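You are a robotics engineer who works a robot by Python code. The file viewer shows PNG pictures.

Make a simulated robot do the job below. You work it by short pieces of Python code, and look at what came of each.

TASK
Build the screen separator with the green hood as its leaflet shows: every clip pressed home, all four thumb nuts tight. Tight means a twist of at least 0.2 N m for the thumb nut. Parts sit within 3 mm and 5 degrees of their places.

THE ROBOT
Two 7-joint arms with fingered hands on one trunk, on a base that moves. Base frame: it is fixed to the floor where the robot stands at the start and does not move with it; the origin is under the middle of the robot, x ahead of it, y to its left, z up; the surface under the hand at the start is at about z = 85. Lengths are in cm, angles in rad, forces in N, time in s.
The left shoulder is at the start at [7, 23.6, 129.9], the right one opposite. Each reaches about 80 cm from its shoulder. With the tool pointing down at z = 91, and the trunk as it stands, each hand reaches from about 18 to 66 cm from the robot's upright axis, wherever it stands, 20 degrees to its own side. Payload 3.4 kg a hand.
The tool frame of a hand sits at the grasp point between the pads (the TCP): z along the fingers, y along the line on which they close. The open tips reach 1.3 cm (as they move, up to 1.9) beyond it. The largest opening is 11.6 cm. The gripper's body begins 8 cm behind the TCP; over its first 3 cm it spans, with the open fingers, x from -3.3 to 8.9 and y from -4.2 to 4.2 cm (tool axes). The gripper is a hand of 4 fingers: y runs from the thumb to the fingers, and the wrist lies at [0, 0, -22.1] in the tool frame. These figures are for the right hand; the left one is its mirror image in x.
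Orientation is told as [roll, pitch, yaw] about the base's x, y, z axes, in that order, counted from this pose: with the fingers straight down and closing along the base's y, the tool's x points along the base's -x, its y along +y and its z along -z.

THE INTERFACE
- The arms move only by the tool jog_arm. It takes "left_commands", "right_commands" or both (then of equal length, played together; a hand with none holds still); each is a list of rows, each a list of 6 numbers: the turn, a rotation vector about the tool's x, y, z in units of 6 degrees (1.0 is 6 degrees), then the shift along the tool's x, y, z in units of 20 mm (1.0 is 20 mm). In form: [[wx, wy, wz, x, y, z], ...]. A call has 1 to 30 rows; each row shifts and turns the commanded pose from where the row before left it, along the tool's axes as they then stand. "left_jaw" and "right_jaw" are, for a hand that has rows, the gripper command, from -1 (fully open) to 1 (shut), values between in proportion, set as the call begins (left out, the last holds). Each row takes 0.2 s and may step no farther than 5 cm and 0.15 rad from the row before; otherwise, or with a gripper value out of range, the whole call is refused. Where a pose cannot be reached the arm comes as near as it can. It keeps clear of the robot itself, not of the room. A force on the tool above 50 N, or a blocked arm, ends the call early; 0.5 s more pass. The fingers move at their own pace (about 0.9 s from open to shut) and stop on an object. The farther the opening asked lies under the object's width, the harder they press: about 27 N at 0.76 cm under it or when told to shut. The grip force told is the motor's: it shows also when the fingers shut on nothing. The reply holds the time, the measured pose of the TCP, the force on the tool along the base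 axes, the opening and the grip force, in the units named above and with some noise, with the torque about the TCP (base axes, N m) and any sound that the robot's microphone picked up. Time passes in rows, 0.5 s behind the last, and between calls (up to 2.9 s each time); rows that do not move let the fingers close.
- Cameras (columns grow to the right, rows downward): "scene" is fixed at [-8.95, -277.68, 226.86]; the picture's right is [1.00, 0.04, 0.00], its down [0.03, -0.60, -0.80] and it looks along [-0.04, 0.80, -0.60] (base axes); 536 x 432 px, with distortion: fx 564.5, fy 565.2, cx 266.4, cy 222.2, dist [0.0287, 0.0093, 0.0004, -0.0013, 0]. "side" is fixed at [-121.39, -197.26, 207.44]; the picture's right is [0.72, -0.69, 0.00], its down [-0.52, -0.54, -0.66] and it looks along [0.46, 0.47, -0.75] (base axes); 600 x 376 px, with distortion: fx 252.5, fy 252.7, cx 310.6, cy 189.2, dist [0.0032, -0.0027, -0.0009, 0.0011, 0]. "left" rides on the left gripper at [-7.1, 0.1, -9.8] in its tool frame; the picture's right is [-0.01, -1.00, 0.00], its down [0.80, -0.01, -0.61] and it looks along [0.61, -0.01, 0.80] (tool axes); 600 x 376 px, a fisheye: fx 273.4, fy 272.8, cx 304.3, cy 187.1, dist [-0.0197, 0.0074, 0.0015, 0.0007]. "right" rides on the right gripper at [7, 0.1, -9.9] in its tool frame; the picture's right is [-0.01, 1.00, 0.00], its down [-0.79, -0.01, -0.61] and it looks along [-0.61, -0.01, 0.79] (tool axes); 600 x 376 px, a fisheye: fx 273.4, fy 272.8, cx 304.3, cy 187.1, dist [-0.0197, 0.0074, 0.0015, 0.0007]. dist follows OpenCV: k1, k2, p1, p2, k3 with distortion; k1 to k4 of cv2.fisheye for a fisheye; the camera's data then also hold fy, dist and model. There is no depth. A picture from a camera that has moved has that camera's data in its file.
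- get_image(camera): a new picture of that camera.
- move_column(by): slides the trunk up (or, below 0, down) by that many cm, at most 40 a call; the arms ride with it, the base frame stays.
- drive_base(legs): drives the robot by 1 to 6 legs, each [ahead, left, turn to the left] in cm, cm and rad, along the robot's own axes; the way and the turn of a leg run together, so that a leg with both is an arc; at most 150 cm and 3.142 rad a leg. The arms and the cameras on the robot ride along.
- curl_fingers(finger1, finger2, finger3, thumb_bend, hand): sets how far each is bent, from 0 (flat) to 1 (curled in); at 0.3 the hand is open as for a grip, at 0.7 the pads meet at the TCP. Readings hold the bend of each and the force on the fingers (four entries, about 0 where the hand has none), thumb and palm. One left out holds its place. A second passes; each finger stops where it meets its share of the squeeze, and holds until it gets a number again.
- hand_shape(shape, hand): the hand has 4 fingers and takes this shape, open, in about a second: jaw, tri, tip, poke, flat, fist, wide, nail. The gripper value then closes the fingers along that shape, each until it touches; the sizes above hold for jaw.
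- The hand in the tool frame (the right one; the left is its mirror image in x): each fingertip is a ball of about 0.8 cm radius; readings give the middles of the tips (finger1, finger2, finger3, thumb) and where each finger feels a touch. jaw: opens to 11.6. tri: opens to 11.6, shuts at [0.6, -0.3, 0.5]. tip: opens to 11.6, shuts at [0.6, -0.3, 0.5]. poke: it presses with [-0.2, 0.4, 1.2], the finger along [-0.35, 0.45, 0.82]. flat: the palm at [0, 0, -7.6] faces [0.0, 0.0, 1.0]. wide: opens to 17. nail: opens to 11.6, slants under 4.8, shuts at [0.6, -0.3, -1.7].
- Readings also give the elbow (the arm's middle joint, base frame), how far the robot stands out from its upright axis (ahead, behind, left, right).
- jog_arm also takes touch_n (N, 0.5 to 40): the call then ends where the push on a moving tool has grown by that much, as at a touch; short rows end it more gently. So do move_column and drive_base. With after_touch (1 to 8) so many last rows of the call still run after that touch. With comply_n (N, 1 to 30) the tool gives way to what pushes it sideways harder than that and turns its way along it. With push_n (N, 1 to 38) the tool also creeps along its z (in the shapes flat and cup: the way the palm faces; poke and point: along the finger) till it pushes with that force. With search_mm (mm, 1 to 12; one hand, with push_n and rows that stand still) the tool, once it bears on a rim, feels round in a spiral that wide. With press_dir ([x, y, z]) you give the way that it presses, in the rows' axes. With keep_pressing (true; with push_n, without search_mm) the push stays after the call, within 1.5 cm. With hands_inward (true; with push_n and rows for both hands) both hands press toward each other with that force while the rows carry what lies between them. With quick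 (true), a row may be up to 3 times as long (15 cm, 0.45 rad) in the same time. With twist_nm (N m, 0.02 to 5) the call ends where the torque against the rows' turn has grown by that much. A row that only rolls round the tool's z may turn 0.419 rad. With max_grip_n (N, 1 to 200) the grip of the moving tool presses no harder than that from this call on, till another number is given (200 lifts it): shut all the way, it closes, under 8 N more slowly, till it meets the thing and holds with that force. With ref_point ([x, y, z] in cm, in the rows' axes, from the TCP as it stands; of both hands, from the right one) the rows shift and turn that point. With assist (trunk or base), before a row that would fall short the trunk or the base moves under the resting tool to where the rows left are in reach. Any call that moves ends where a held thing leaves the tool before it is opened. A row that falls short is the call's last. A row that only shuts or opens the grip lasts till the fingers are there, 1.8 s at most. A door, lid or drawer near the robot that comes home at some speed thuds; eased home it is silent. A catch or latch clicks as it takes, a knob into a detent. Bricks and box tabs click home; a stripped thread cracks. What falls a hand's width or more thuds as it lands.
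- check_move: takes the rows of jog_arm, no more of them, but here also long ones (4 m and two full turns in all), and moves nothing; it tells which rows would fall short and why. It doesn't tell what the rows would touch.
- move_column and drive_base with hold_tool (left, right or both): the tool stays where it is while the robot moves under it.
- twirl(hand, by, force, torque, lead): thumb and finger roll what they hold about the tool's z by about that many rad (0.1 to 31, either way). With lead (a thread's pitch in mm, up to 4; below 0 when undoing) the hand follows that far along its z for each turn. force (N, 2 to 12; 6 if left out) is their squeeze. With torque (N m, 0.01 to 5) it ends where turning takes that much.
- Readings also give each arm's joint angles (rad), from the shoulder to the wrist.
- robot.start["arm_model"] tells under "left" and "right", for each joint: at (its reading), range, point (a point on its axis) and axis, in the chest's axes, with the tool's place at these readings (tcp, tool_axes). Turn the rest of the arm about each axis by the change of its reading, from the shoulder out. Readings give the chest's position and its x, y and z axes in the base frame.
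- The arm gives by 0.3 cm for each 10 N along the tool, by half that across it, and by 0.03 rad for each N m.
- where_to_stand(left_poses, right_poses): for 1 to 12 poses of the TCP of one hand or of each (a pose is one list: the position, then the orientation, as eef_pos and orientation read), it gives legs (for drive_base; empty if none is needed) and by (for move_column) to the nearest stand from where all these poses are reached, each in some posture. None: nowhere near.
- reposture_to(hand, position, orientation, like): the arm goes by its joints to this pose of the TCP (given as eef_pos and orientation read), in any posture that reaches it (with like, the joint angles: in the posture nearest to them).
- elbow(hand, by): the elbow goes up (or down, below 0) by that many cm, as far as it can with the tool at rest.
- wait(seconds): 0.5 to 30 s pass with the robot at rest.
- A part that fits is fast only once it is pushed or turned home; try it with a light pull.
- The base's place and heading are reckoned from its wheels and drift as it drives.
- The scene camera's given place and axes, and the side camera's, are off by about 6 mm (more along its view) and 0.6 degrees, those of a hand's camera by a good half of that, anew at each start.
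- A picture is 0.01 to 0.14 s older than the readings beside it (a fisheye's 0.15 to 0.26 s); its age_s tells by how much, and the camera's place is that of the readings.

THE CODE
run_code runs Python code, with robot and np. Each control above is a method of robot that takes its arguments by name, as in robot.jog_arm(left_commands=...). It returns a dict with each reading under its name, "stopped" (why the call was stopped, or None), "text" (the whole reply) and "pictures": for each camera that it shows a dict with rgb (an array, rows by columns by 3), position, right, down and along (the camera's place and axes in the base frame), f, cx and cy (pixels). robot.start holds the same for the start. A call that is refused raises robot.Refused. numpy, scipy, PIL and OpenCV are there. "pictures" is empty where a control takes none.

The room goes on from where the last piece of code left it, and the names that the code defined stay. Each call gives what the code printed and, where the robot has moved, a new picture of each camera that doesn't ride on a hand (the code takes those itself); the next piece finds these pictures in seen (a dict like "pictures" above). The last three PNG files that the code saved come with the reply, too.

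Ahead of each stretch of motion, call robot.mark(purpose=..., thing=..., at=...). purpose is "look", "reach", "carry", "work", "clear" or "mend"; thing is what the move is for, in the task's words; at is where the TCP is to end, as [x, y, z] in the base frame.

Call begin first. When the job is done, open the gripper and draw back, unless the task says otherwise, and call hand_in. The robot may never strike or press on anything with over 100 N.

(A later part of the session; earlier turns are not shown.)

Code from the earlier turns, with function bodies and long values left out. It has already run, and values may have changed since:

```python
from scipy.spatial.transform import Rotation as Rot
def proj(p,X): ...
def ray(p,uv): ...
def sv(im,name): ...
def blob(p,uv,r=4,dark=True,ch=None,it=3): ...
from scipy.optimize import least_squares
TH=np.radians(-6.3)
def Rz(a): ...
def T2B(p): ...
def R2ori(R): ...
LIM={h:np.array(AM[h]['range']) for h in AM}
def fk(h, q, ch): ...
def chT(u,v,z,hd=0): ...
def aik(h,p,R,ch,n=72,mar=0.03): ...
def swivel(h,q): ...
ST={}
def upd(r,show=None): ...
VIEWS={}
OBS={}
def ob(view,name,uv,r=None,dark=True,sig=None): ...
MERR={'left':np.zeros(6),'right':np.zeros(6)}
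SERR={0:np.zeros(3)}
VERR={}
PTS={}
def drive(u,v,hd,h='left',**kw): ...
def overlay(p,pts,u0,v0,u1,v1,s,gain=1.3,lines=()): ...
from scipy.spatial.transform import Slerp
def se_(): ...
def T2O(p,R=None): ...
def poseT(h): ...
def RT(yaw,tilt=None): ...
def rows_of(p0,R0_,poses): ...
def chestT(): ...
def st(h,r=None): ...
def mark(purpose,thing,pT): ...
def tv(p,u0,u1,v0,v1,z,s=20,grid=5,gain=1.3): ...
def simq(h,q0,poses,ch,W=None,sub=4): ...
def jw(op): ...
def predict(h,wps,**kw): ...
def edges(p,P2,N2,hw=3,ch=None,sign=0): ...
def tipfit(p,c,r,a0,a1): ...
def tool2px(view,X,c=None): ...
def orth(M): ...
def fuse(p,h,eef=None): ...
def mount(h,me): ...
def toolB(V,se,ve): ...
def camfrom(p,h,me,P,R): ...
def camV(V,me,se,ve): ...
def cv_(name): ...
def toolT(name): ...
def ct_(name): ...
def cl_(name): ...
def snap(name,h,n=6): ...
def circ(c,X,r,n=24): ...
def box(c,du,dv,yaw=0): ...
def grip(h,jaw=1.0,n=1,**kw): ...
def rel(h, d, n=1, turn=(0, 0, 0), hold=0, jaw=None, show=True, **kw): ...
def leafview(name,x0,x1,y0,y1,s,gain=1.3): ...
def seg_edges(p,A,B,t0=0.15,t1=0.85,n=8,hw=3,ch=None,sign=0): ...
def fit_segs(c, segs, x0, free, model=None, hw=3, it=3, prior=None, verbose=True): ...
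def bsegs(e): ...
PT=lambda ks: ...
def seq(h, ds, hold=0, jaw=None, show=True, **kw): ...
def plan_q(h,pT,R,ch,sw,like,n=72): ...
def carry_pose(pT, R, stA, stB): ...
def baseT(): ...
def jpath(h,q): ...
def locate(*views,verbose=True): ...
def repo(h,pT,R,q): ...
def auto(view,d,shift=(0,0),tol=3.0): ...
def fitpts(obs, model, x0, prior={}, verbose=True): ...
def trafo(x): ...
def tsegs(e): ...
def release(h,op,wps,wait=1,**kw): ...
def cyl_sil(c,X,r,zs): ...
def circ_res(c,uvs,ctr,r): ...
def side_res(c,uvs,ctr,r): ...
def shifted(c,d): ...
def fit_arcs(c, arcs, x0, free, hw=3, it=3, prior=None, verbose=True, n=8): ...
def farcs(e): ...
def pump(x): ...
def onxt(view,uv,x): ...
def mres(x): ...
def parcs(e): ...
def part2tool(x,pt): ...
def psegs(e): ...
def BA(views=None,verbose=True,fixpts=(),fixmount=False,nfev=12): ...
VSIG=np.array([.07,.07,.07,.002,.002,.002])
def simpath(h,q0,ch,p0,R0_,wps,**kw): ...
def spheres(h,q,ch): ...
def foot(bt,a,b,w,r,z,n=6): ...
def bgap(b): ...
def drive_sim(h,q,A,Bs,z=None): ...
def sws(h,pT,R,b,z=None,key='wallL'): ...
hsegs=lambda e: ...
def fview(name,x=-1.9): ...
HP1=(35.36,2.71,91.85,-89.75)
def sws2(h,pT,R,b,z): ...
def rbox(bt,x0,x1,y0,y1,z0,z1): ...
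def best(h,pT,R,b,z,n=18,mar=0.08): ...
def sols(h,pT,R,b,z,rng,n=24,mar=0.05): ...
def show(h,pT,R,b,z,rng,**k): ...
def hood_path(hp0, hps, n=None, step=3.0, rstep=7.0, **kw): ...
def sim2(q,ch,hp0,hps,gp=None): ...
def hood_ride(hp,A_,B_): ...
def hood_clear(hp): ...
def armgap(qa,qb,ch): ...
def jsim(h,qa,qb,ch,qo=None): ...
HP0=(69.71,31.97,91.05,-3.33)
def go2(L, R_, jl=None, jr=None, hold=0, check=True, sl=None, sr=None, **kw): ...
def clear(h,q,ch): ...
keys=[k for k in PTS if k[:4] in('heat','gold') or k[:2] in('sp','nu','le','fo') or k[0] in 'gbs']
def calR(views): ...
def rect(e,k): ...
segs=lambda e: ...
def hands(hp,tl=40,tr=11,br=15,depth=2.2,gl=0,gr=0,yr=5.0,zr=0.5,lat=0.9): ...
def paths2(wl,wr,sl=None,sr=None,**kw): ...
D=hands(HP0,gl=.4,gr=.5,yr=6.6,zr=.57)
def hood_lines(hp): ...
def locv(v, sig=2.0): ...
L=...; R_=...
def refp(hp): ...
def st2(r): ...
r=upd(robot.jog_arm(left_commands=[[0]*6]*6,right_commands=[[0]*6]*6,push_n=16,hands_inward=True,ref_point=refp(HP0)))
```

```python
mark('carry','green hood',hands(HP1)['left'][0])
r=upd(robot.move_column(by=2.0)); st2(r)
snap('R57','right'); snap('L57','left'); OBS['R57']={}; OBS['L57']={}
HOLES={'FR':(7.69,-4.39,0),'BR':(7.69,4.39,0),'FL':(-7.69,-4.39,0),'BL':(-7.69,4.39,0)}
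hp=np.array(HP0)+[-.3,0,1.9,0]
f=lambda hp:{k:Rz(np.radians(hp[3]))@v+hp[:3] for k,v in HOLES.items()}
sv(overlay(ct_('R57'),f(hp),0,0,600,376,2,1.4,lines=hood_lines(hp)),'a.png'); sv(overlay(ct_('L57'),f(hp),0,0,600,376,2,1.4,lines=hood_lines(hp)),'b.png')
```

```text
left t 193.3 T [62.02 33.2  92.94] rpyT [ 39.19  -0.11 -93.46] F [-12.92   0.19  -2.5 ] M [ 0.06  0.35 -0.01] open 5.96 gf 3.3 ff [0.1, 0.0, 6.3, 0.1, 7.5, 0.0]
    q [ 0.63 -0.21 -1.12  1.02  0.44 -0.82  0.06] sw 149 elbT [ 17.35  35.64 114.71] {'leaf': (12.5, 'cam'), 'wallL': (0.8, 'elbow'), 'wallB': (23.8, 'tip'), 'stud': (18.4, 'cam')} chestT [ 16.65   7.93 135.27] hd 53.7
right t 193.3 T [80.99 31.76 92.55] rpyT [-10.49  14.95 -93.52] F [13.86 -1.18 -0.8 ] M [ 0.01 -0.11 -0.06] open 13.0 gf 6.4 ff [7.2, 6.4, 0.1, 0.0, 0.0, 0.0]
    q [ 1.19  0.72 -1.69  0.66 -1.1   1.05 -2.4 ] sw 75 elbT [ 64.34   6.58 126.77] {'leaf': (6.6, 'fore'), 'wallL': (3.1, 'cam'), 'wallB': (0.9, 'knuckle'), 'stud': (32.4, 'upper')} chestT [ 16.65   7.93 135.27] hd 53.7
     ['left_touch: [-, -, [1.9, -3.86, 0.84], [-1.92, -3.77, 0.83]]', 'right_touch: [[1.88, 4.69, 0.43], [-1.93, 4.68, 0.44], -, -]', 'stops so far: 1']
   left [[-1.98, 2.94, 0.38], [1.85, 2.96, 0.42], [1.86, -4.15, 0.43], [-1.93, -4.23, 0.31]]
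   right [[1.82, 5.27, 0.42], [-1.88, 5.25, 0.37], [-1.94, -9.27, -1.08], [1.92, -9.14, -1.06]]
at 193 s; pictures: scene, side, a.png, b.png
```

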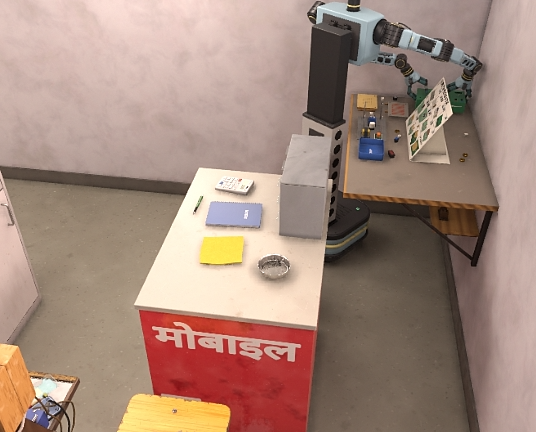

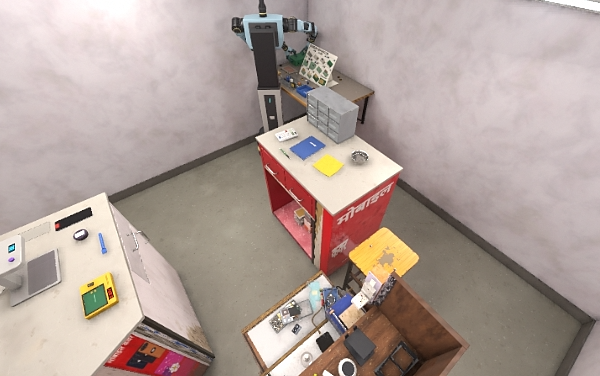

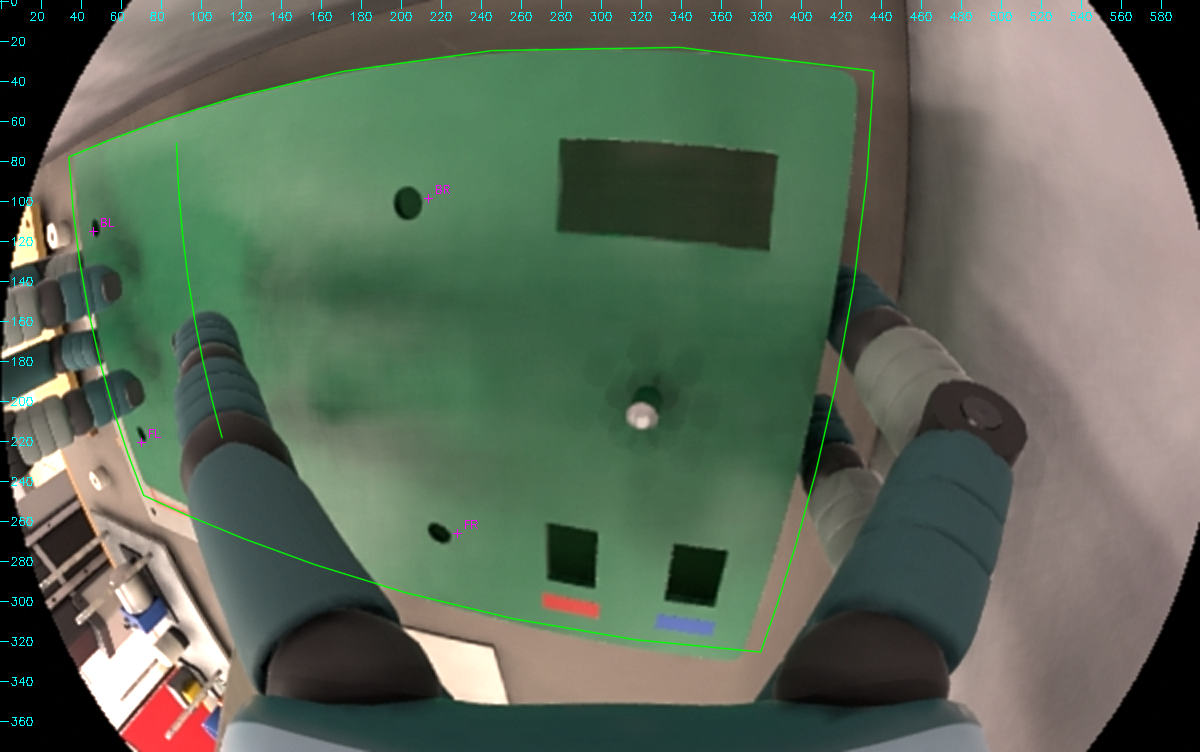

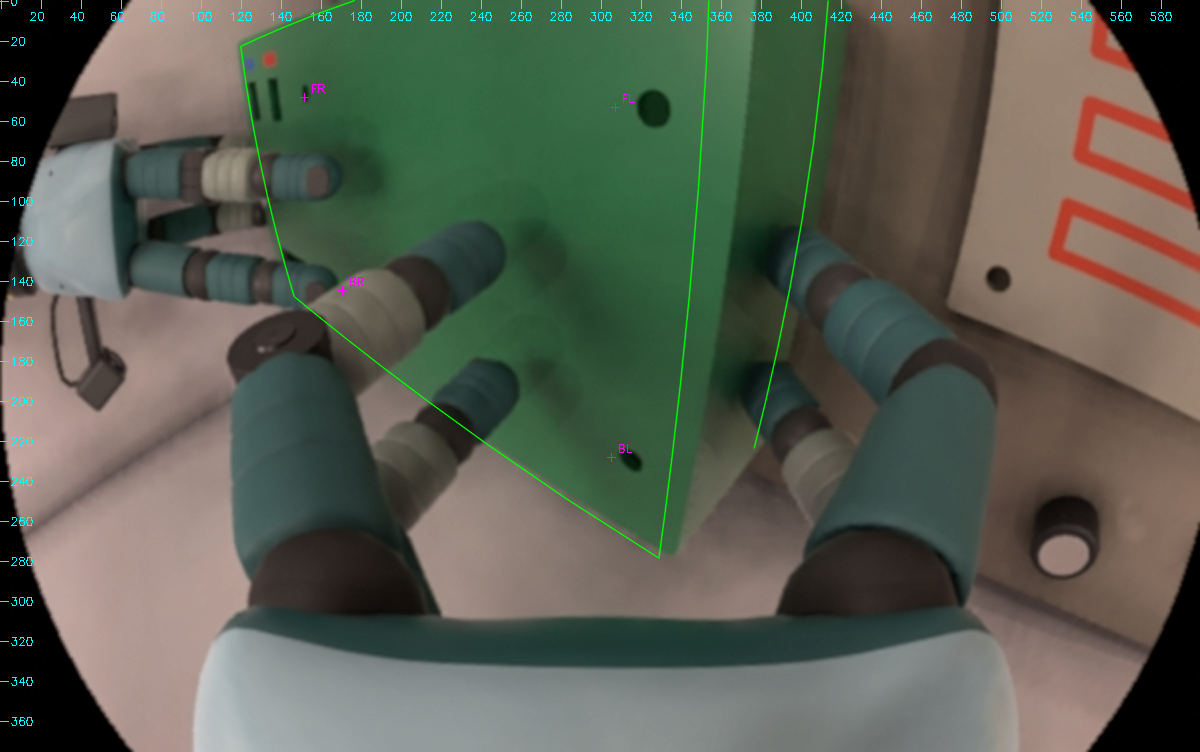

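```python
def rectp(x,y,a,b): return [(x+a/2,y+b/2,0),(x+a/2,y-b/2,0),(x-a/2,y-b/2,0),(x-a/2,y+b/2,0)]
def rsegs(P_): return [(P_[i],P_[(i+1)%4],.2,.8) for i in range(4)]
SEG_R=rsegs(rectp(13.10,4.77,3.98,1.79))+rsegs(rectp(11.49,-4.2,1.3,2.0))+rsegs(rectp(14.7,-4.21,1.33,1.99))+[((16.52,7,0),(16.52,3.9,0),.05,.95),((16.52,-3,0),(16.52,-7,0),.05,.95),((-8,7.5,0),(4,7.5,0),.05,.95),((4,7.5,0),(16,7.5,0),.05,.95),((3,-7.5,0),(16,-7.5,0),.05,.95)]
SEG_L=[((-9,7.5,0),(-2,7.5,0),.05,.95),((16.52,-7,0),(16.52,-2,0),.05,.95),((-9.5,-5,-5.9),(-9.5,-2.5,-5.9),.05,.95)]
HB={'left':{'FL':12,'BL':8,'FR':4},'right':{'BR':12,'FR':8.5,'BL':4.5,'FL':4.5}}
def X6(x): return Rot.from_euler('xyz',np.radians(x[3:6])).as_matrix(),np.array(x[:3])
def hoodfit(views,x0,it=3,tol=8,cams=None,holes=None,verbose=True,segs=None):
    x=np.array(x0,float); cams=cams or {v:ct_(v) for v in views}
    for k in range(it):
        R,t=X6(x); pts=[]; eds=[]
        for v in views:
            c=cams[v]; h=VIEWS[v]['h']
            for nm,r_ in (holes or HB)[h].items():
                a=np.linspace(0,2*np.pi,12,endpoint=False); ring=np.array(HOLES[nm])+.32*np.c_[np.cos(a),np.sin(a),0*a]; uv=proj(c,ring@R.T+t).mean(0)
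                try: u=blob(VIEWS[v]['p'],uv,r_,it=6)
                except Exception: continue
                if np.linalg.norm(u-uv)<(tol if k==0 else 3): pts.append((c,ring,u,v+nm))
            if k>0:
                for s in (segs or {'left':SEG_L,'right':SEG_R})[h]:
                    E,m=seg_edges(c,R@s[0]+t,R@s[1]+t,s[2],s[3],hw=3 if k==1 else 2); eds.append((c,np.array(s[0],float),np.array(s[1],float),np.array([ray(c,e) for e in E])))
        def res(y):
            R,t=X6(y); o=[(proj(c,ring@R.T+t).mean(0)-u)/.3 for c,ring,u,_ in pts]
            for c,A_,B_,rs in eds:
                n=np.cross(R@A_+t-c['position'],R@B_+t-c['position']); n/=np.linalg.norm(n); o.append(rs@n*273/1.0)
            o.append((y-x0)/np.array([2,2,2,5,5,5])); return np.concatenate(o)
        s=least_squares(res,x,loss='soft_l1',f_scale=1.5); x=s.x
    if verbose: print(views,'hood',np.round(x,3).tolist(),{p_[3]:np.round(s.fun[2*i:2*i+2]*.3,1).tolist() for i,p_ in enumerate(pts)},np.round(s.fun[2*len(pts):-6].reshape(-1,8).mean(1),1).tolist())
    return x
def hlines(x):
    R,t=X6(x); f=lambda P_:[R@np.array(p_,float)+t for p_ in list(P_)+[P_[0]]]
    a=np.linspace(0,2*np.pi,10,endpoint=False)
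    return [f(rectp(3.51,0,26.02,15)),f(rectp(13.10,4.77,3.98,1.79)),f(rectp(11.49,-4.2,1.3,2.0)),f(rectp(14.7,-4.21,1.33,1.99)),[R@[-9.5,-7.5,-5.9]+t,R@[-9.5,7.5,-5.9]+t]]+[f(np.array(v)+.45*np.c_[np.cos(a),np.sin(a),0*a]) for v in HOLES.values()]
x0=[69.0,31.97,92.9,0,0,-3.33]
xr=hoodfit(['R57'],x0); xl=hoodfit(['L57'],x0); xb=hoodfit(['L57','R57'],x0)
sv(overlay(ct_('R57'),{},0,0,600,376,2,1.4,lines=hlines(xr)),'a.png'); sv(overlay(ct_('L57'),{},0,0,600,376,2,1.4,lines=hlines(xl)),'b.png')
```

```text
['R57'] hood [68.919, 31.999, 92.807, 0.632, -1.85, -3.919] {'R57BR': [0.0, -0.2], 'R57FR': [0.1, -0.3], 'R57BL': [-0.1, -0.1], 'R57FL': [-0.0, 0.0]} [-0.8, 0.1, -0.2, -0.8, -0.2, -0.4, 0.2, -0.2, 0.3, -0.4, -0.1, -0.3, 0.2, 0.6, 0.1, 0.3, -0.3]
['L57'] hood [68.857, 31.849, 92.923, 0.243, -1.22, -3.692] {'L57BL': [-0.0, -0.0], 'L57FR': [0.0, 0.0]} [0.0, -0.2, 0.0]
['L57', 'R57'] hood [68.92, 31.986, 92.82, 0.694, -1.797, -3.878] {'L57FL': [0.0, 1.7], 'L57BL': [0.5, -0.0], 'L57FR': [0.7, 1.3], 'R57BR': [-0.1, -0.1], 'R57FR': [0.2, -0.1], 'R57BL': [-0.3, 0.2], 'R57FL': [-0.0, 0.3]} [-0.1, 0.1, -0.5, -0.9, 0.2, -0.2, -0.9, -0.1, -0.4, 0.1, -0.2, 0.4, -0.4, -0.2, -0.3, 0.2, 0.6, -0.0, 0.3, -0.3]
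at 193 s; pictures: a.png, b.png
```

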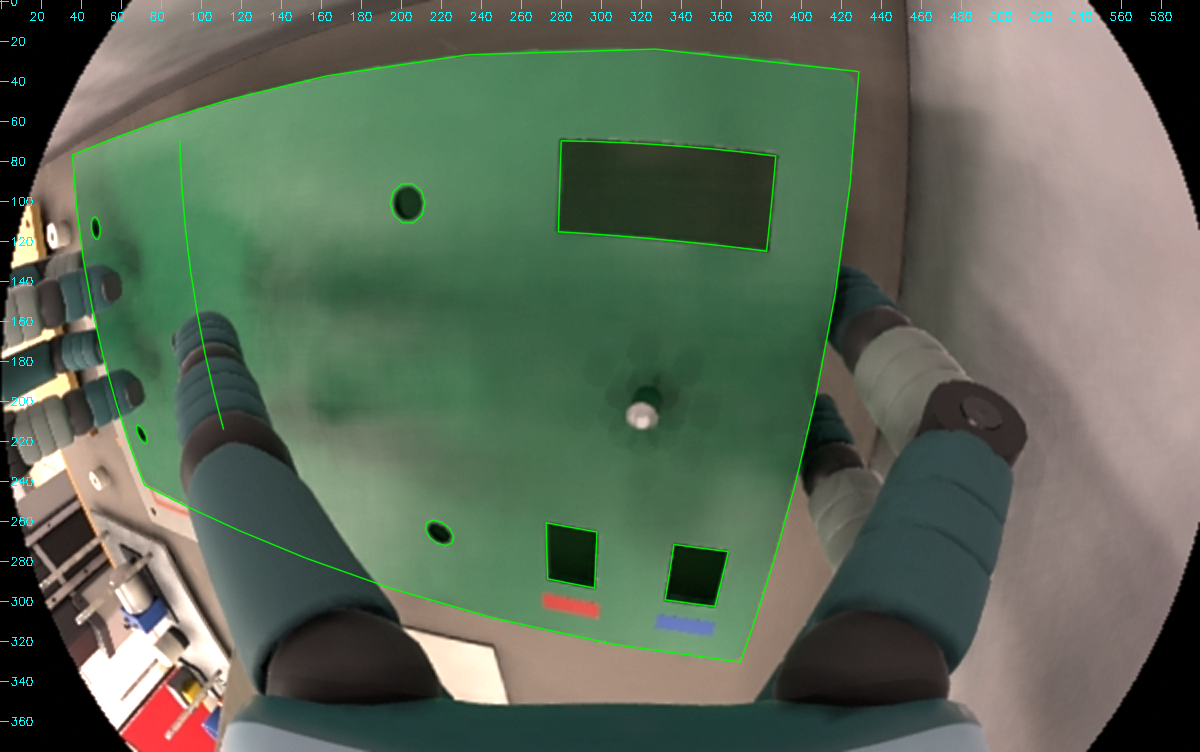

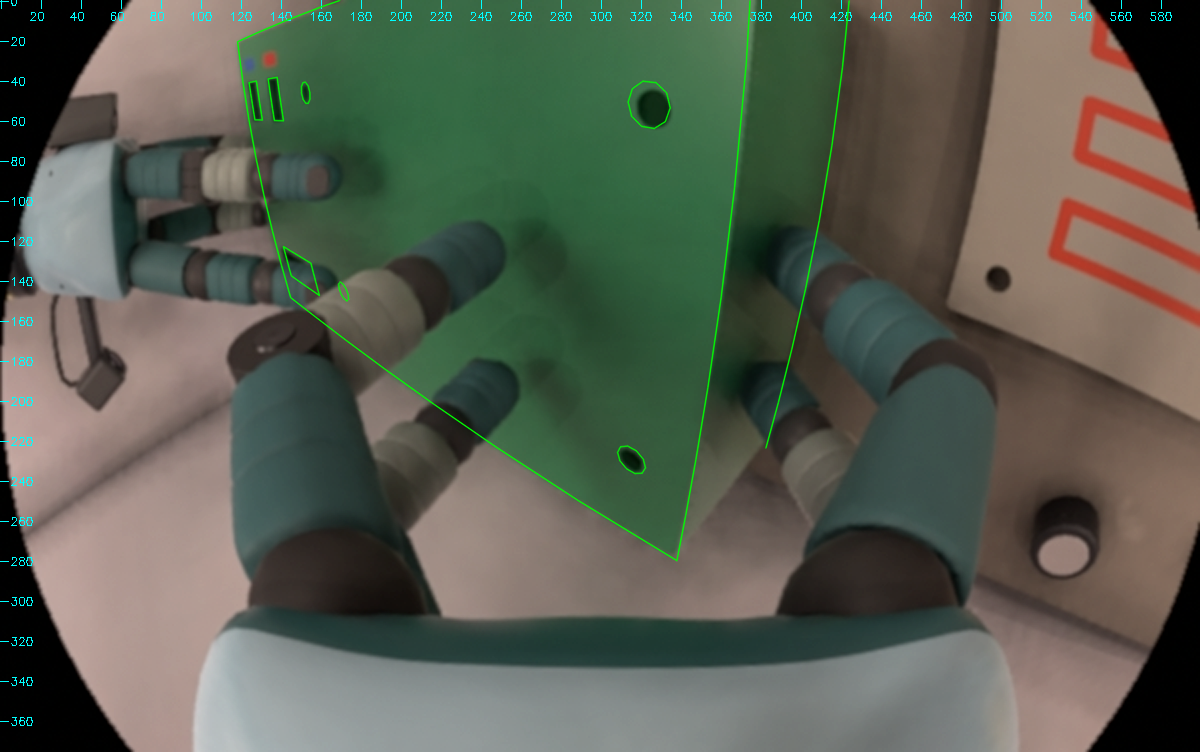

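```python
MID=np.array([3.5,0.75,-2.3])
def rigid(x0,xs,step=3.0,rstep=6.0,n=None):
    # hood poses (6-vectors) -> list of (mid point, dR) from x0
    W=[X6(x) for x in [x0]+list(xs)]; Pm=np.array([R@MID+t for R,t in W]); Rs=[R for R,t in W]
    cost=[max(np.linalg.norm(Pm[i+1]-Pm[i])/step,np.degrees(Rot.from_matrix(Rs[i].T@Rs[i+1]).magnitude())/rstep,1e-6) for i in range(len(xs))]
    cs=np.r_[0,np.cumsum(cost)]; tot=cs[-1]; n=n or max(1,int(np.ceil(tot-1e-6))); sl=Slerp(cs,Rot.from_matrix(np.array(Rs)))
    if n>=4: w=np.r_[.33,.67,np.ones(n-2),.67,.33]
    elif n>=2: w=np.r_[.5,np.ones(n-1),.5]
    else: w=np.ones(1)
    lin=lambda s:np.array([np.interp(s,cs,Pm[:,k]) for k in range(3)]); out=[]
    for s in np.cumsum(w)/w.sum()*tot:
        s=min(s,tot); b=min(.8,s,tot-s) if len(xs)>1 else 0; out.append((np.mean([lin(y) for y in np.linspace(s-b,s+b,7)],0),sl(s).as_matrix()@Rs[0].T))
    return Pm[0],out
def sim3(q,ch,x0,xs,pose0,**kw):
    m0,tr_=rigid(x0,xs,**kw); out={}; po={}
    for h in ('left','right'):
        p0_,R0=pose0[h]; ps=[(p0_,R0)]+[(m+dR@(p0_-m0),dR@R0) for m,dR in tr_]; psB=[(T2B(p),Rz(TH)@R) for p,R in ps]
        qs=simq(h,q[h],psB,ch); cl=[clear(h,x,ch) for x in qs]; Q_=np.array(qs); mg=np.minimum(Q_-LIM[h][:,0],LIM[h][:,1]-Q_).min(0)
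        print('  ',h[0],np.round(qs[-1],2).tolist(),'sw %.0f'%swivel(h,qs[-1]),{k:min(c[k] for c in cl) for k in cl[0]},'margin %.2f j%d'%(mg.min(),mg.argmin()+1),'minq4 %.2f'%Q_[:,3].min(),'n',len(qs)); out[h]=qs[-1]; po[h]=ps[-1]
    return out,po
def ride(x,po,A_,B_,dz=0):
    p,_=carry_pose(x[:3],np.eye(3),B_,A_); x2=np.r_[p+[0,0,dz],x[3],x[4],x[5]+B_[2]-A_[2]]
    return x2,{h:(carry_pose(po[h][0],po[h][1],B_,A_)[0]+[0,0,dz],carry_pose(po[h][0],po[h][1],B_,A_)[1]) for h in po}
hc4=lambda x:hood_clear(np.r_[x[:3],x[5]])
A=baseT(); z1=chestT()[2]+3; q={h:np.array(ST[h+'_joint angles']) for h in ('left','right')}; po={h:poseT(h) for h in q}
for M,Q in [((-11,2,50),(-10,-4,14))]:
    for h in q: out=drive_sim(h,q[h],A,[M],z=z1)
    print('hood',[hc4(ride(xb,po,A,b,3)[0]) for b in out]); x1,po1=ride(xb,po,A,M,3); print(x1)
    tgt,_=carry_pose((37.0,-3,102.6),np.eye(3),M,Q); x2=np.r_[tgt,0,0,-48+M[2]-Q[2]]; print('x2',x2)
    q2,po2=sim3(q,chT(M[0],M[1],z1,np.radians(M[2])),x1,[x2],po1)
    for h in q: out=drive_sim(h,q2[h],M,[Q],z=z1)
    print('hood',[hc4(ride(x2,po2,M,b)[0]) for b in out]); x3,po3=ride(x2,po2,M,Q); chQ=chT(Q[0],Q[1],z1,np.radians(Q[2]))
    xv=np.array([35.36,2.71,102.6,0,0,-89.75]); q3,po4=sim3(q2,chQ,x3,[xv],po3); q4,_=sim3(q3,chQ,xv,[xv-[0,0,10.75,0,0,0]],po4)
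```

```text
drive gap [np.float64(16.5), np.float64(13.8), np.float64(11.4), np.float64(9.3), np.float64(7.7), np.float64(6.6), np.float64(6.1), np.float64(6.1)] {'leaf': (13.6, 'cam'), 'wallL': (0.9, 'elbow'), 'wallB': (24.3, 'tip'), 'stud': (8.6, 'cam')}
  drive gap [np.float64(16.5), np.float64(13.8), np.float64(11.4), np.float64(9.3), np.float64(7.7), np.float64(6.6), np.float64(6.1), np.float64(6.1)] {'leaf': (4.8, 'hand'), 'wallL': (3.2, 'cam'), 'wallB': (1.4, 'knuckle'), 'stud': (12.0, 'tip')}
hood [(13.3, 2.9), (11.6, 4.2), (9.9, 5.5), (8.2, 6.8), (6.5, 8.1), (4.8, 9.3), (3.1, 10.5), (1.7, 11.6)]
[43.25 22.7  95.82  0.69 -1.8  -7.55]
x2 [ 26.44  30.43 102.6    0.     0.   -12.  ]
   l [0.5, 0.47, -0.99, 1.92, 0.7, -1.12, -0.01] sw 136 {'leaf': (22.0, 'tip'), 'wallL': (-2.8, 'elbow'), 'wallB': (50.6, 'tip'), 'stud': (9.4, 'cam')} margin 0.23 j2 minq4 1.09 n 9
   r [1.44, 0.88, -1.86, 1.56, -1.46, 0.9, -1.48] sw 78 {'leaf': (5.5, 'knuckle'), 'wallL': (6.7, 'cam'), 'wallB': (27.9, 'knuckle'), 'stud': (11.6, 'tip')} margin 0.66 j7 minq4 0.74 n 9
  drive gap [np.float64(6.1), np.float64(5.8), np.float64(5.7), np.float64(5.7), np.float64(6.0), np.float64(6.4), np.float64(6.5), np.float64(6.3)] {'leaf': (24.6, 'tip'), 'wallL': (-3.0, 'elbow'), 'wallB': (53.1, 'tip'), 'stud': (3.9, 'tip')}
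  drive gap [np.float64(6.1), np.float64(5.8), np.float64(5.7), np.float64(5.7), np.float64(6.0), np.float64(6.4), np.float64(6.5), np.float64(6.3)] {'leaf': (8.6, 'tip'), 'wallL': (6.7, 'cam'), 'wallB': (35.9, 'cam'), 'stud': (6.5, 'tip')}
hood [(18.5, 3.3), (15.3, 6.9), (12.2, 10.8), (8.6, 15.0), (6.4, 19.5), (5.7, 24.1), (5.5, 29.0), (5.9, 33.9)]
   l [0.79, 0.44, -0.95, 1.38, 1.45, -1.34, -1.16] sw 126 {'leaf': (21.1, 'tip'), 'wallL': (0.5, 'elbow'), 'wallB': (49.9, 'hand'), 'stud': (4.1, 'tip')} margin 0.60 j4 minq4 1.38 n 9
   r [1.43, 0.96, -1.93, 2.1, -2.16, 0.98, -0.02] sw 82 {'leaf': (9.9, 'tip'), 'wallL': (44.7, 'tip'), 'wallB': (36.6, 'cam'), 'stud': (6.5, 'tip')} margin 0.41 j4 minq4 1.59 n 9
   l [0.71, 0.31, -0.99, 1.03, 1.43, -1.19, -1.43] sw 128 {'leaf': (16.2, 'tip'), 'wallL': (2.1, 'elbow'), 'wallB': (49.9, 'hand'), 'stud': (2.1, 'tip')} margin 0.68 j6 minq4 1.03 n 6
   r [1.21, 0.81, -2.0, 1.83, -2.38, 0.78, 0.06] sw 79 {'leaf': (15.8, 'tip'), 'wallL': (44.7, 'tip'), 'wallB': (46.0, 'cam'), 'stud': (0.3, 'knuckle')} margin 0.43 j4 minq4 1.83 n 6
at 193 s; pictures: none, as the robot has not moved
```

```python
def set_sw(h,q,ch,sw):
    t,T_,_,_=fk(h,q,ch); ss=aik(h,t,T_,ch,n=72); ss=[(abs((s-sw+180)%360-180)*.05+np.abs(x-q).sum()*.1,x) for s,x in ss if x[1]>-.2]; ss.sort(key=lambda a:a[0]); return ss[0][1]
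for dz,M,Q,tg in [(3,(-12,2,51),(-13,-4,14),(31,21.5,-12)),(5,(-12,2,51),(-13,-4,14),(31,21,-12)),(5,(-12,1.5,51),(-12,-5,12),(30,20,-14))]:
    z1=chestT()[2]+dz; print('dz',dz,M,Q,tg)
    out=drive_sim('left',q['left'],A,[M],z=z1); print('hood',[hc4(ride(xb,po,A,b,dz)[0]) for b in out]); x1,po1=ride(xb,po,A,M,dz); print(x1)
    x2=np.array([tg[0],tg[1],102.6,0,0,tg[2]]); chM=chT(M[0],M[1],z1,np.radians(M[2]))
    q2,po2=sim3(q,chM,x1,[x2],po1); e0=fk('left',q2['left'],chM)[2][3][2]
    q2['left']=set_sw('left',q2['left'],chM,180); print('   elbow',q2['left'],swivel('left',q2['left']),fk('left',q2['left'],chM)[2][3][2]-e0)
    for h in q: out=drive_sim(h,q2[h],M,[Q],z=z1)
    print('hood',[hc4(ride(x2,po2,M,b)[0]) for b in out]); x3,po3=ride(x2,po2,M,Q); chQ=chT(Q[0],Q[1],z1,np.radians(Q[2])); print(x3)
    q3,po4=sim3(q2,chQ,x3,[xv],po3); q4,_=sim3(q3,chQ,xv,[xv-[0,0,10.75,0,0,0]],po4)
```

```text
dz 3 (-12, 2, 51) (-13, -4, 14) (31, 21.5, -12)
  drive gap [np.float64(16.5), np.float64(13.7), np.float64(11.3), np.float64(9.3), np.float64(7.7), np.float64(6.6), np.float64(6.2), np.float64(6.3)] {'leaf': (13.6, 'cam'), 'wallL': (0.9, 'elbow'), 'wallB': (24.3, 'tip'), 'stud': (9.2, 'cam')}
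hood [(13.3, 2.9), (11.7, 4.1), (10.2, 5.3), (8.7, 6.4), (7.2, 7.6), (5.6, 8.7), (3.9, 9.8), (2.6, 10.8)]
[41.88 23.64 95.82  0.69 -1.8  -6.55]
   l [0.52, 0.15, -1.12, 1.77, 0.48, -1.19, 0.13] sw 146 {'leaf': (23.2, 'tip'), 'wallL': (2.0, 'elbow'), 'wallB': (51.9, 'tip'), 'stud': (10.0, 'cam')} margin 0.22 j2 minq4 1.09 n 7
   r [1.4, 1.19, -1.82, 1.63, -1.4, 0.93, -1.73] sw 77 {'leaf': (6.5, 'knuckle'), 'wallL': (12.4, 'cam'), 'wallB': (29.1, 'knuckle'), 'stud': (9.4, 'tip')} margin 0.66 j7 minq4 0.77 n 7
   elbow [ 0.13 -0.13 -0.76  1.77  0.21 -1.33 -0.3 ] 179.89499206361234 -3.1566734219348547
  drive gap [np.float64(6.3), np.float64(6.0), np.float64(6.0), np.float64(6.2), np.float64(6.7), np.float64(7.2), np.float64(7.3), np.float64(7.0)] {'leaf': (27.0, 'tip'), 'wallL': (12.4, 'wrist'), 'wallB': (56.0, 'tip'), 'stud': (4.6, 'tip')}
  drive gap [np.float64(6.3), np.float64(6.0), np.float64(6.0), np.float64(6.2), np.float64(6.7), np.float64(7.2), np.float64(7.3), np.float64(7.0)] {'leaf': (8.8, 'tip'), 'wallL': (15.7, 'cam'), 'wallB': (36.9, 'knuckle'), 'stud': (6.5, 'tip')}
hood [(12.4, 12.2), (9.9, 16.4), (7.2, 20.9), (6.5, 25.6), (6.4, 30.4), (6.9, 35.3), (7.9, 40.2), (9.4, 45.2)]
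[ 33.08 -14.3  102.6    0.     0.   -49.  ]
   l [0.65, 0.11, -0.46, 1.19, 1.01, -1.62, -1.34] sw 158 {'leaf': (21.0, 'tip'), 'wallL': (9.8, 'elbow'), 'wallB': (49.9, 'hand'), 'stud': (4.2, 'tip')} margin 0.29 j2 minq4 1.19 n 9
   r [1.38, 0.94, -1.85, 1.99, -2.1, 0.97, -0.14] sw 83 {'leaf': (13.3, 'tip'), 'wallL': (44.7, 'tip'), 'wallB': (40.5, 'cam'), 'stud': (6.6, 'tip')} margin 0.52 j4 minq4 1.66 n 9
   l [0.67, 0.03, -0.49, 0.78, 0.99, -1.38, -1.61] sw 159 {'leaf': (16.1, 'tip'), 'wallL': (9.9, 'elbow'), 'wallB': (49.9, 'hand'), 'stud': (2.1, 'tip')} margin 0.40 j6 minq4 0.78 n 6
   r [1.18, 0.8, -1.92, 1.73, -2.28, 0.77, -0.08] sw 80 {'leaf': (15.8, 'tip'), 'wallL': (44.7, 'tip'), 'wallB': (46.0, 'cam'), 'stud': (0.3, 'knuckle')} margin 0.54 j4 minq4 1.73 n 6
dz 5 (-12, 2, 51) (-13, -4, 14) (31, 21, -12)
  drive gap [np.float64(16.5), np.float64(13.7), np.float64(11.3), np.float64(9.3), np.float64(7.7), np.float64(6.6), np.float64(6.2), np.float64(6.3)] {'leaf': (14.2, 'cam'), 'wallL': (0.9, 'elbow'), 'wallB': (24.3, 'tip'), 'stud': (10.8, 'cam')}
hood [(13.2, 2.9), (11.7, 4.1), (10.2, 5.3), (8.6, 6.4), (7.0, 7.6), (5.4, 8.7), (3.7, 9.8), (2.5, 10.8)]
[41.88 23.64 97.82  0.69 -1.8  -6.55]
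   l [0.49, 0.15, -1.14, 1.73, 0.45, -1.13, 0.12] sw 147 {'leaf': (24.1, 'tip'), 'wallL': (2.6, 'elbow'), 'wallB': (51.9, 'tip'), 'stud': (11.5, 'cam')} margin 0.22 j2 minq4 1.09 n 7
   r [1.36, 1.18, -1.83, 1.61, -1.4, 0.89, -1.76] sw 76 {'leaf': (6.8, 'knuckle'), 'wallL': (12.5, 'cam'), 'wallB': (29.1, 'knuckle'), 'stud': (9.5, 'tip')} margin 0.66 j7 minq4 0.77 n 7
   elbow [ 0.12 -0.12 -0.78  1.73  0.2  -1.27 -0.3 ] 179.89084373514166 -2.9295776339127997
  drive gap [np.float64(6.3), np.float64(6.0), np.float64(6.0), np.float64(6.2), np.float64(6.7), np.float64(7.2), np.float64(7.3), np.float64(7.0)] {'leaf': (27.2, 'tip'), 'wallL': (12.8, 'wrist'), 'wallB': (56.2, 'tip'), 'stud': (4.8, 'tip')}
  drive gap [np.float64(6.3), np.float64(6.0), np.float64(6.0), np.float64(6.2), np.float64(6.7), np.float64(7.2), np.float64(7.3), np.float64(7.0)] {'leaf': (8.9, 'tip'), 'wallL': (16.2, 'cam'), 'wallB': (37.0, 'knuckle'), 'stud': (6.4, 'tip')}
hood [(12.3, 12.7), (9.8, 16.9), (7.3, 21.4), (6.6, 26.0), (6.6, 30.8), (7.1, 35.7), (8.1, 40.7), (9.6, 45.6)]
[ 32.78 -14.7  102.6    0.     0.   -49.  ]
   l [0.65, 0.12, -0.5, 1.14, 1.03, -1.57, -1.37] sw 156 {'leaf': (21.0, 'tip'), 'wallL': (9.7, 'elbow'), 'wallB': (49.9, 'hand'), 'stud': (4.1, 'tip')} margin 0.31 j2 minq4 1.14 n 9
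   r [1.34, 0.92, -1.86, 1.95, -2.14, 0.94, -0.13] sw 83 {'leaf': (13.6, 'tip'), 'wallL': (44.7, 'tip'), 'wallB': (40.8, 'cam'), 'stud': (6.6, 'tip')} margin 0.56 j4 minq4 1.63 n 9
   l [0.71, 0.0, -0.51, 0.63, 1.02, -1.31, -1.69] sw 158 {'leaf': (16.1, 'tip'), 'wallL': (9.8, 'elbow'), 'wallB': (49.9, 'hand'), 'stud': (2.1, 'tip')} margin 0.41 j2 minq4 0.63 n 6
   r [1.13, 0.77, -1.92, 1.66, -2.3, 0.73, -0.08] sw 80 {'leaf': (15.8, 'tip'), 'wallL': (44.7, 'tip'), 'wallB': (46.0, 'cam'), 'stud': (0.3, 'knuckle')} margin 0.56 j5 minq4 1.66 n 6
dz 5 (-12, 1.5, 51) (-12, -5, 12) (30, 20, -14)
  drive gap [np.float64(16.5), np.float64(13.7), np.float64(11.2), np.float64(9.1), np.float64(7.4), np.float64(6.3), np.float64(5.7), np.float64(5.8)] {'leaf': (14.2, 'cam'), 'wallL': (0.9, 'elbow'), 'wallB': (24.3, 'tip'), 'stud': (10.6, 'cam')}
hood [(13.2, 2.9), (11.6, 4.2), (10.0, 5.4), (8.4, 6.7), (6.7, 7.9), (5.0, 9.0), (3.3, 10.2), (2.0, 11.3)]
[41.88 23.14 97.82  0.69 -1.8  -6.55]
   l [0.49, 0.18, -1.15, 1.77, 0.48, -1.13, 0.1] sw 146 {'leaf': (23.9, 'tip'), 'wallL': (2.7, 'elbow'), 'wallB': (52.0, 'tip'), 'stud': (11.2, 'tip')} margin 0.23 j2 minq4 1.09 n 7
   r [1.36, 1.22, -1.85, 1.69, -1.45, 0.86, -1.67] sw 76 {'leaf': (6.3, 'knuckle'), 'wallL': (13.0, 'cam'), 'wallB': (29.2, 'knuckle'), 'stud': (8.7, 'tip')} margin 0.67 j7 minq4 0.78 n 7
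   elbow [ 0.1  -0.1  -0.77  1.77  0.23 -1.28 -0.34] 179.89090012586902 -3.1077052428690735
  drive gap [np.float64(5.8), np.float64(5.5), np.float64(5.4), np.float64(5.6), np.float64(6.0), np.float64(6.4), np.float64(6.3), np.float64(5.8)] {'leaf': (27.4, 'tip'), 'wallL': (13.2, 'wrist'), 'wallB': (56.4, 'tip'), 'stud': (5.0, 'tip')}
  drive gap [np.float64(5.8), np.float64(5.5), np.float64(5.4), np.float64(5.6), np.float64(6.0), np.float64(6.4), np.float64(6.3), np.float64(5.8)] {'leaf': (9.6, 'tip'), 'wallL': (17.7, 'cam'), 'wallB': (37.8, 'cam'), 'stud': (6.4, 'tip')}
hood [(13.0, 13.4), (10.0, 17.8), (7.8, 22.5), (7.2, 27.3), (7.1, 32.4), (7.7, 37.5), (8.8, 42.7), (10.6, 48.0)]
[ 32.28 -17.05 102.6    0.     0.   -53.  ]
   l [0.58, 0.19, -0.46, 1.26, 1.04, -1.59, -1.35] sw 155 {'leaf': (21.0, 'tip'), 'wallL': (9.6, 'elbow'), 'wallB': (49.9, 'hand'), 'stud': (4.2, 'tip')} margin 0.33 j2 minq4 1.26 n 9
   r [1.32, 0.85, -1.84, 1.94, -2.15, 0.97, -0.11] sw 85 {'leaf': (14.7, 'tip'), 'wallL': (44.7, 'tip'), 'wallB': (41.7, 'cam'), 'stud': (6.5, 'tip')} margin 0.57 j4 minq4 1.71 n 9
   l [0.6, 0.1, -0.49, 0.83, 1.02, -1.35, -1.63] sw 156 {'leaf': (16.1, 'tip'), 'wallL': (9.7, 'elbow'), 'wallB': (49.9, 'hand'), 'stud': (2.1, 'tip')} margin 0.43 j6 minq4 0.83 n 6
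   r [1.12, 0.7, -1.9, 1.65, -2.31, 0.76, -0.07] sw 82 {'leaf': (15.8, 'tip'), 'wallL': (44.7, 'tip'), 'wallB': (46.0, 'cam'), 'stud': (0.3, 'knuckle')} margin 0.55 j5 minq4 1.65 n 6
at 193 s; pictures: none, as the robot has not moved
```

```python
r=upd(robot.move_column(by=3.0)); st2(r)
sq=lambda:sum(ST['left_finger forces'][:5]),
sq=lambda:(round(sum(ST['left_finger forces'][:5]),1),round(sum(ST['right_finger forces'][:5]),1))
print(sq())
assert min(sq())>10
A=baseT(); M=(-12,2,51)
drive(*M); st('right'); print(sq())
snap('R58','right'); snap('L58','left'); OBS['R58']={}; OBS['L58']={}
x1,_=ride(xb,po,A,baseT(),3)
x1=hoodfit(['L58','R58'],x1)
sv(overlay(ct_('R58'),PT(keys),0,0,600,376,2,1.2,lines=hlines(x1)),'a.png'); sv(overlay(ct_('L58'),PT(keys),0,0,600,376,2,1.2,lines=hlines(x1)),'b.png')
```

```text
left t 194.5 T [62.2  33.07 95.91] rpyT [ 39.19  -0.11 -93.46] F [-12.5    0.04  -1.7 ] M [ 0.04  0.39 -0.04] open 5.96 gf 2.2 ff [0.0, 0.0, 6.5, 0.0, 7.3, 0.0]
    q [ 0.63 -0.21 -1.12  1.02  0.43 -0.82  0.06] sw 149 elbT [ 17.77  35.66 117.79] {'leaf': (13.5, 'cam'), 'wallL': (0.8, 'elbow'), 'wallB': (23.7, 'tip'), 'stud': (19.6, 'cam')} chestT [ 16.64   8.   138.25] hd 53.7
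right t 194.5 T [81.2  31.81 95.38] rpyT [-10.49  14.95 -93.52] F [13.67 -0.5  -0.7 ] M [-0.02 -0.1  -0.05] open 12.96 gf 6.7 ff [7.2, 6.5, 0.0, 0.0, 0.0, 0.1]
    q [ 1.2   0.72 -1.69  0.66 -1.1   1.05 -2.4 ] sw 75 elbT [ 64.49   6.55 129.79] {'leaf': (9.4, 'fore'), 'wallL': (3.0, 'cam'), 'wallB': (0.9, 'knuckle'), 'stud': (35.3, 'upper')} chestT [ 16.64   8.   138.25] hd 53.7
     ['left_touch: [-, -, [1.9, -3.76, 0.78], [-1.87, -3.8, 0.76]]', 'right_touch: [[1.84, 4.53, 0.58], [-1.88, 4.59, 0.53], -, -]', 'stops so far: 1']
   left [[-1.98, 2.94, 0.38], [1.85, 2.96, 0.42], [1.86, -4.15, 0.43], [-1.93, -4.23, 0.31]]
   right [[1.82, 5.27, 0.42], [-1.88, 5.25, 0.37], [-1.94, -9.27, -1.08], [1.92, -9.14, -1.06]]
(13.8, 13.7)
leg [-21.82  18.68  -0.05]
left t 197.3 T [34.64 25.23 95.92] rpyT [ 39.19  -0.11 -96.33] F [-13.17   1.37  -2.4 ] M [0.06 0.31 0.01] open 6.08 gf 5.0 ff [0.0, 0.0, 6.3, 0.0, 7.2, 0.0]
    q [ 0.63 -0.21 -1.12  1.03  0.43 -0.82  0.06] sw 149 elbT [ -9.62  29.82 117.7 ] {'leaf': (22.4, 'tip'), 'wallL': (6.7, 'elbow'), 'wallB': (51.0, 'tip'), 'stud': (9.4, 'cam')} chestT [-11.89   2.15 138.13] hd 51.0
     ['left_touch: [-, -, [1.86, -3.92, 0.83], [-1.88, -3.83, 0.77]]', 'right_touch: [[1.8, 4.62, 0.47], [-1.9, 4.61, 0.49], -, -]', 'stops so far: 1']
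odo [-11.64, 3.6, 0.765] stance 13
right t 197.3 T [53.59 22.98 95.48] rpyT [-10.43  14.9  -96.15] F [13.19 -0.66 -1.5 ] M [-0.01 -0.1  -0.05] open 12.95 gf 6.7 ff [6.9, 6.3, 0.0, 0.0, 0.0, 0.1]
    q [ 1.2   0.72 -1.69  0.66 -1.1   1.05 -2.4 ] sw 75 elbT [ 35.58  -1.1  129.94] {'leaf': (6.6, 'knuckle'), 'wallL': (12.1, 'cam'), 'wallB': (28.3, 'knuckle'), 'stud': (12.2, 'knuckle')} chestT [-11.89   2.15 138.13] hd 51.0
(13.5, 13.2)
['L58', 'R58'] hood [41.407, 23.692, 95.611, 0.746, -1.941, -6.622] {'L58FL': [0.2, 1.8], 'L58BL': [-0.2, 0.1], 'L58FR': [0.9, 0.9], 'R58BR': [0.4, 1.5], 'R58FR': [0.3, 0.1], 'R58BL': [-0.1, 0.3], 'R58FL': [0.3, 0.2]} [0.0, -0.4, -0.9, -1.6, 0.1, -0.4, 1.8, -0.6, -0.2, -0.6, -0.6, -0.2, -0.2, 0.2, -0.5, 0.3, -0.3, -0.6, -0.4, 0.0]
at 197 s; pictures: scene, side, a.png, b.png
```

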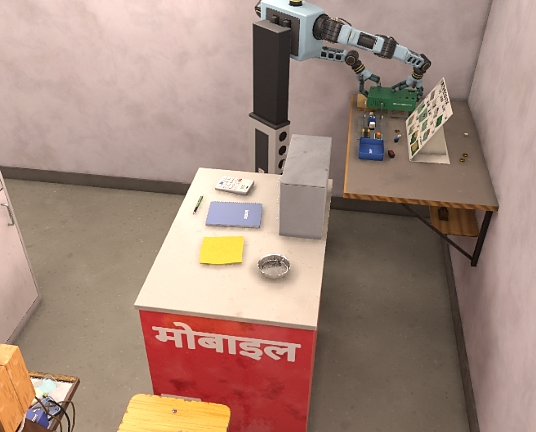

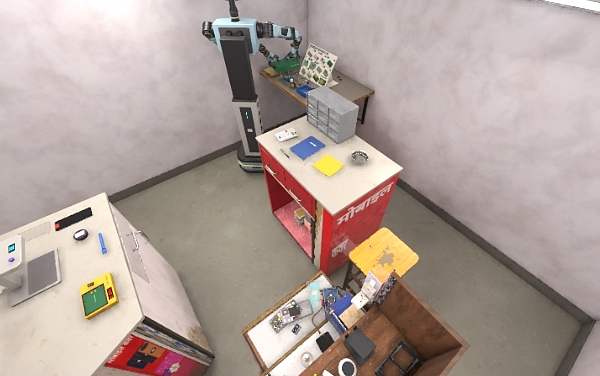

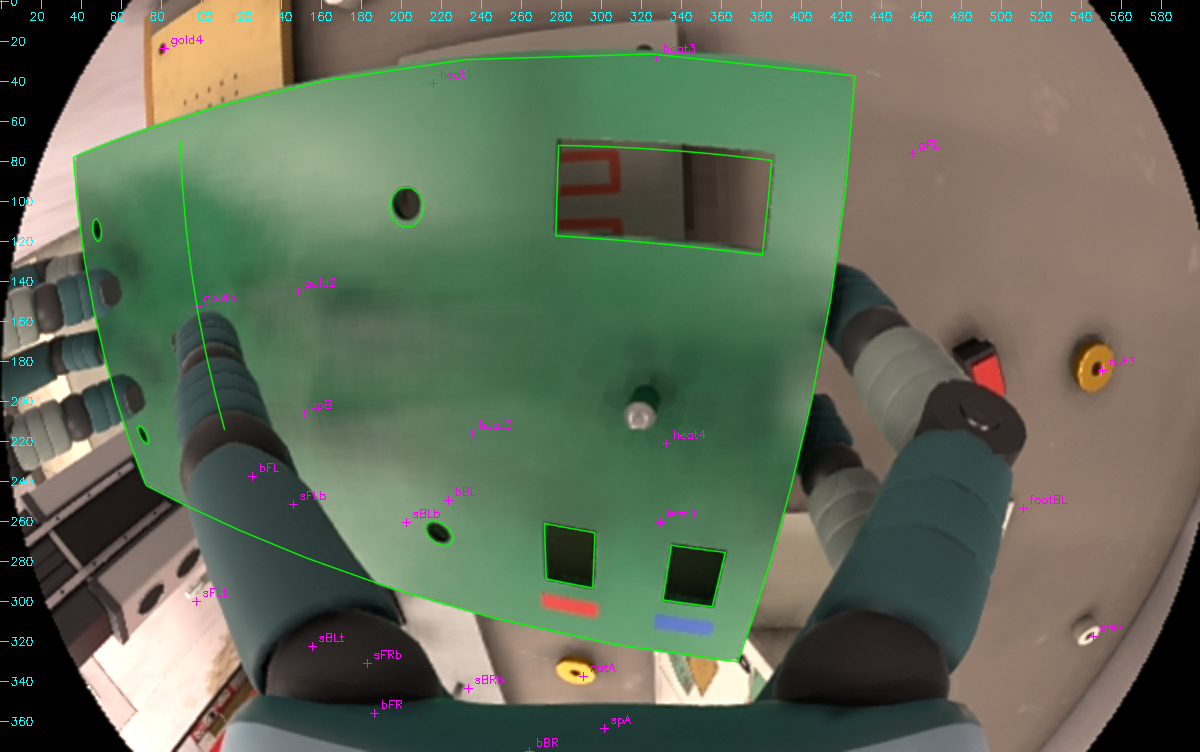

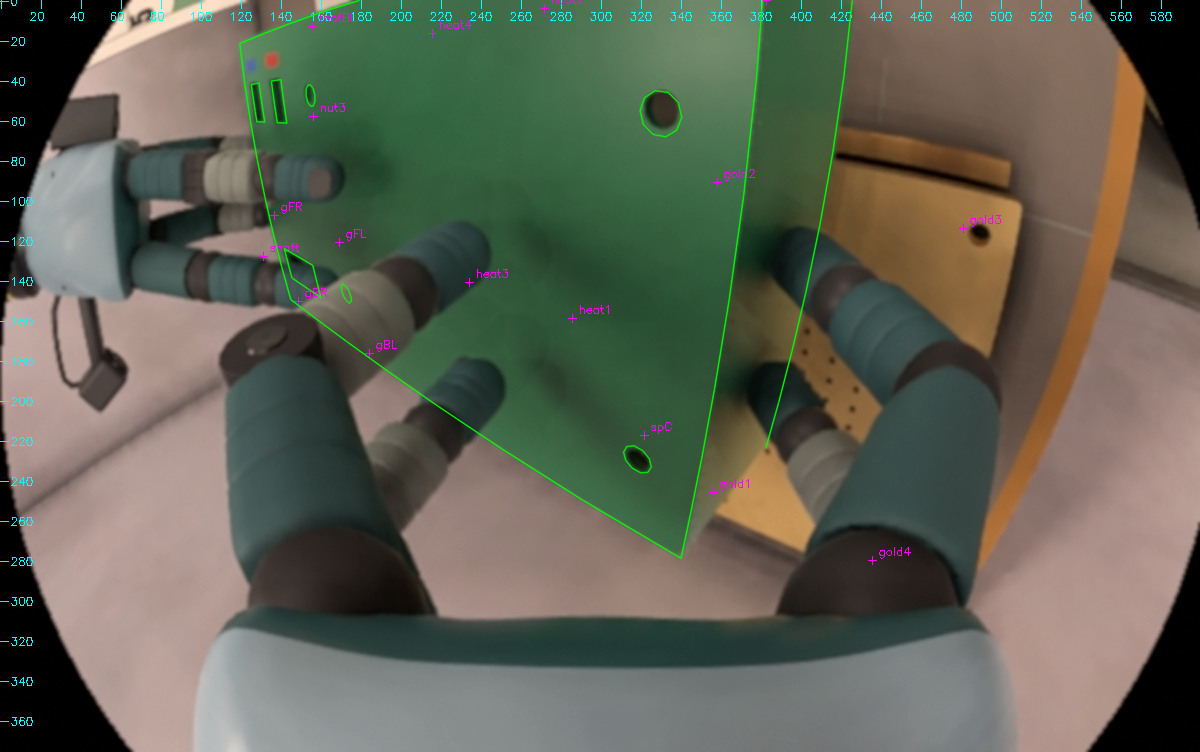

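```python
for k,uv,r_ in [('gold4',(81.5,24),4),('nut3',(548,184),5),('spD',(544,317),2.5),('nutA',(288,335.5),3)]: ob('R58',k,uv,r_)
ob('L58','gold3',(489,117),8)
x1T=x1.copy(); pl0=poseT('left')
locate('R58','L58'); print(baseT())
def retarget(x,old,new):
    R,t=X6(x); dR=new[1]@old[1].T; return np.r_[new[0]+dR@(t-old[0]),np.degrees(Rot.from_matrix(dR@R).as_euler('xyz'))]
x1=retarget(x1T,pl0,poseT('left')); print(x1)
def carry_rows(x0,xs,**kw):
    m0,tr_=rigid(x0,xs,**kw); a={}
    for h in ('left','right'):
        R0=poseT(h)[1]; a[h+'_commands']=rows_of(m0,R0,[(m,dR@R0) for m,dR in tr_])
    pr_,Rr_=poseT('right'); a['ref_point']=(Rr_.T@(m0-pr_)).tolist(); return a,m0,tr_
x2=np.array([32,21,102.7,0,0,-12.]); q={h:np.array(ST[h+'_joint angles']) for h in ('left','right')}; po={h:poseT(h) for h in q}
xm=np.array([38.5,23.2,100.5,.3,-.8,-8.])
q2,po2=sim3(q,chestT(),x1,[xm,x2],po,step=2.5)
a,m0,tr_=carry_rows(x1,[xm,x2],step=2.5)
try: print(robot.check_move(**a)['text'])
except Exception as e: print('ERR',e)
for h in q: print(h,[T2O(po2[h][0]+po2[h][1]@t).round(1).tolist() for t in np.array(ST[h+'_fingertips'])])
```

```text
{13: [0.404, 0.212, 0.015]}
R58 rms 0.14 [-0.034, -0.046, 0.045, -0.001, 0.003, 0.001] []
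L58 rms 0.02 [0.036, 0.045, 0.013, 0.0, -0.0, -0.0] []
tool [35.15 25.07 95.88] [ 39.24  -0.07 -96.3 ]
(np.float64(-11.549379447755658), np.float64(1.7820609090493222), np.float64(50.98892148340233))
[41.93 23.61 95.61  0.75 -1.94 -6.62]
   l [0.53, 0.11, -1.12, 1.74, 0.47, -1.2, 0.13] sw 147 {'leaf': (22.6, 'tip'), 'wallL': (2.5, 'elbow'), 'wallB': (50.9, 'tip'), 'stud': (9.8, 'cam')} margin 0.21 j2 minq4 1.08 n 8
   r [1.4, 1.2, -1.81, 1.61, -1.38, 0.95, -1.77] sw 77 {'leaf': (6.5, 'knuckle'), 'wallL': (12.3, 'cam'), 'wallB': (28.2, 'knuckle'), 'stud': (10.0, 'tip')} margin 0.64 j7 minq4 0.74 n 8
every row is in reach
left fingertips at the last pose, as now bent (base frame): [[29.7, 17.3, 104.9], [31.0, 20.9, 104.9], [25.5, 22.7, 100.4], [24.3, 19.2, 100.4]]
right fingertips at the last pose, as now bent (base frame): [[50.6, 14.5, 101.1], [49.4, 11.0, 100.2], [36.1, 14.4, 104.7], [37.3, 17.9, 105.6]]
left [[29.6, 17.6, 104.8], [30.8, 21.1, 104.7], [25.3, 23.0, 100.3], [24.1, 19.4, 100.4]]
right [[51.2, 14.3, 101.1], [50.0, 10.9, 100.2], [36.5, 14.3, 104.6], [37.8, 17.8, 105.5]]
at 197 s; pictures: scene, side
```

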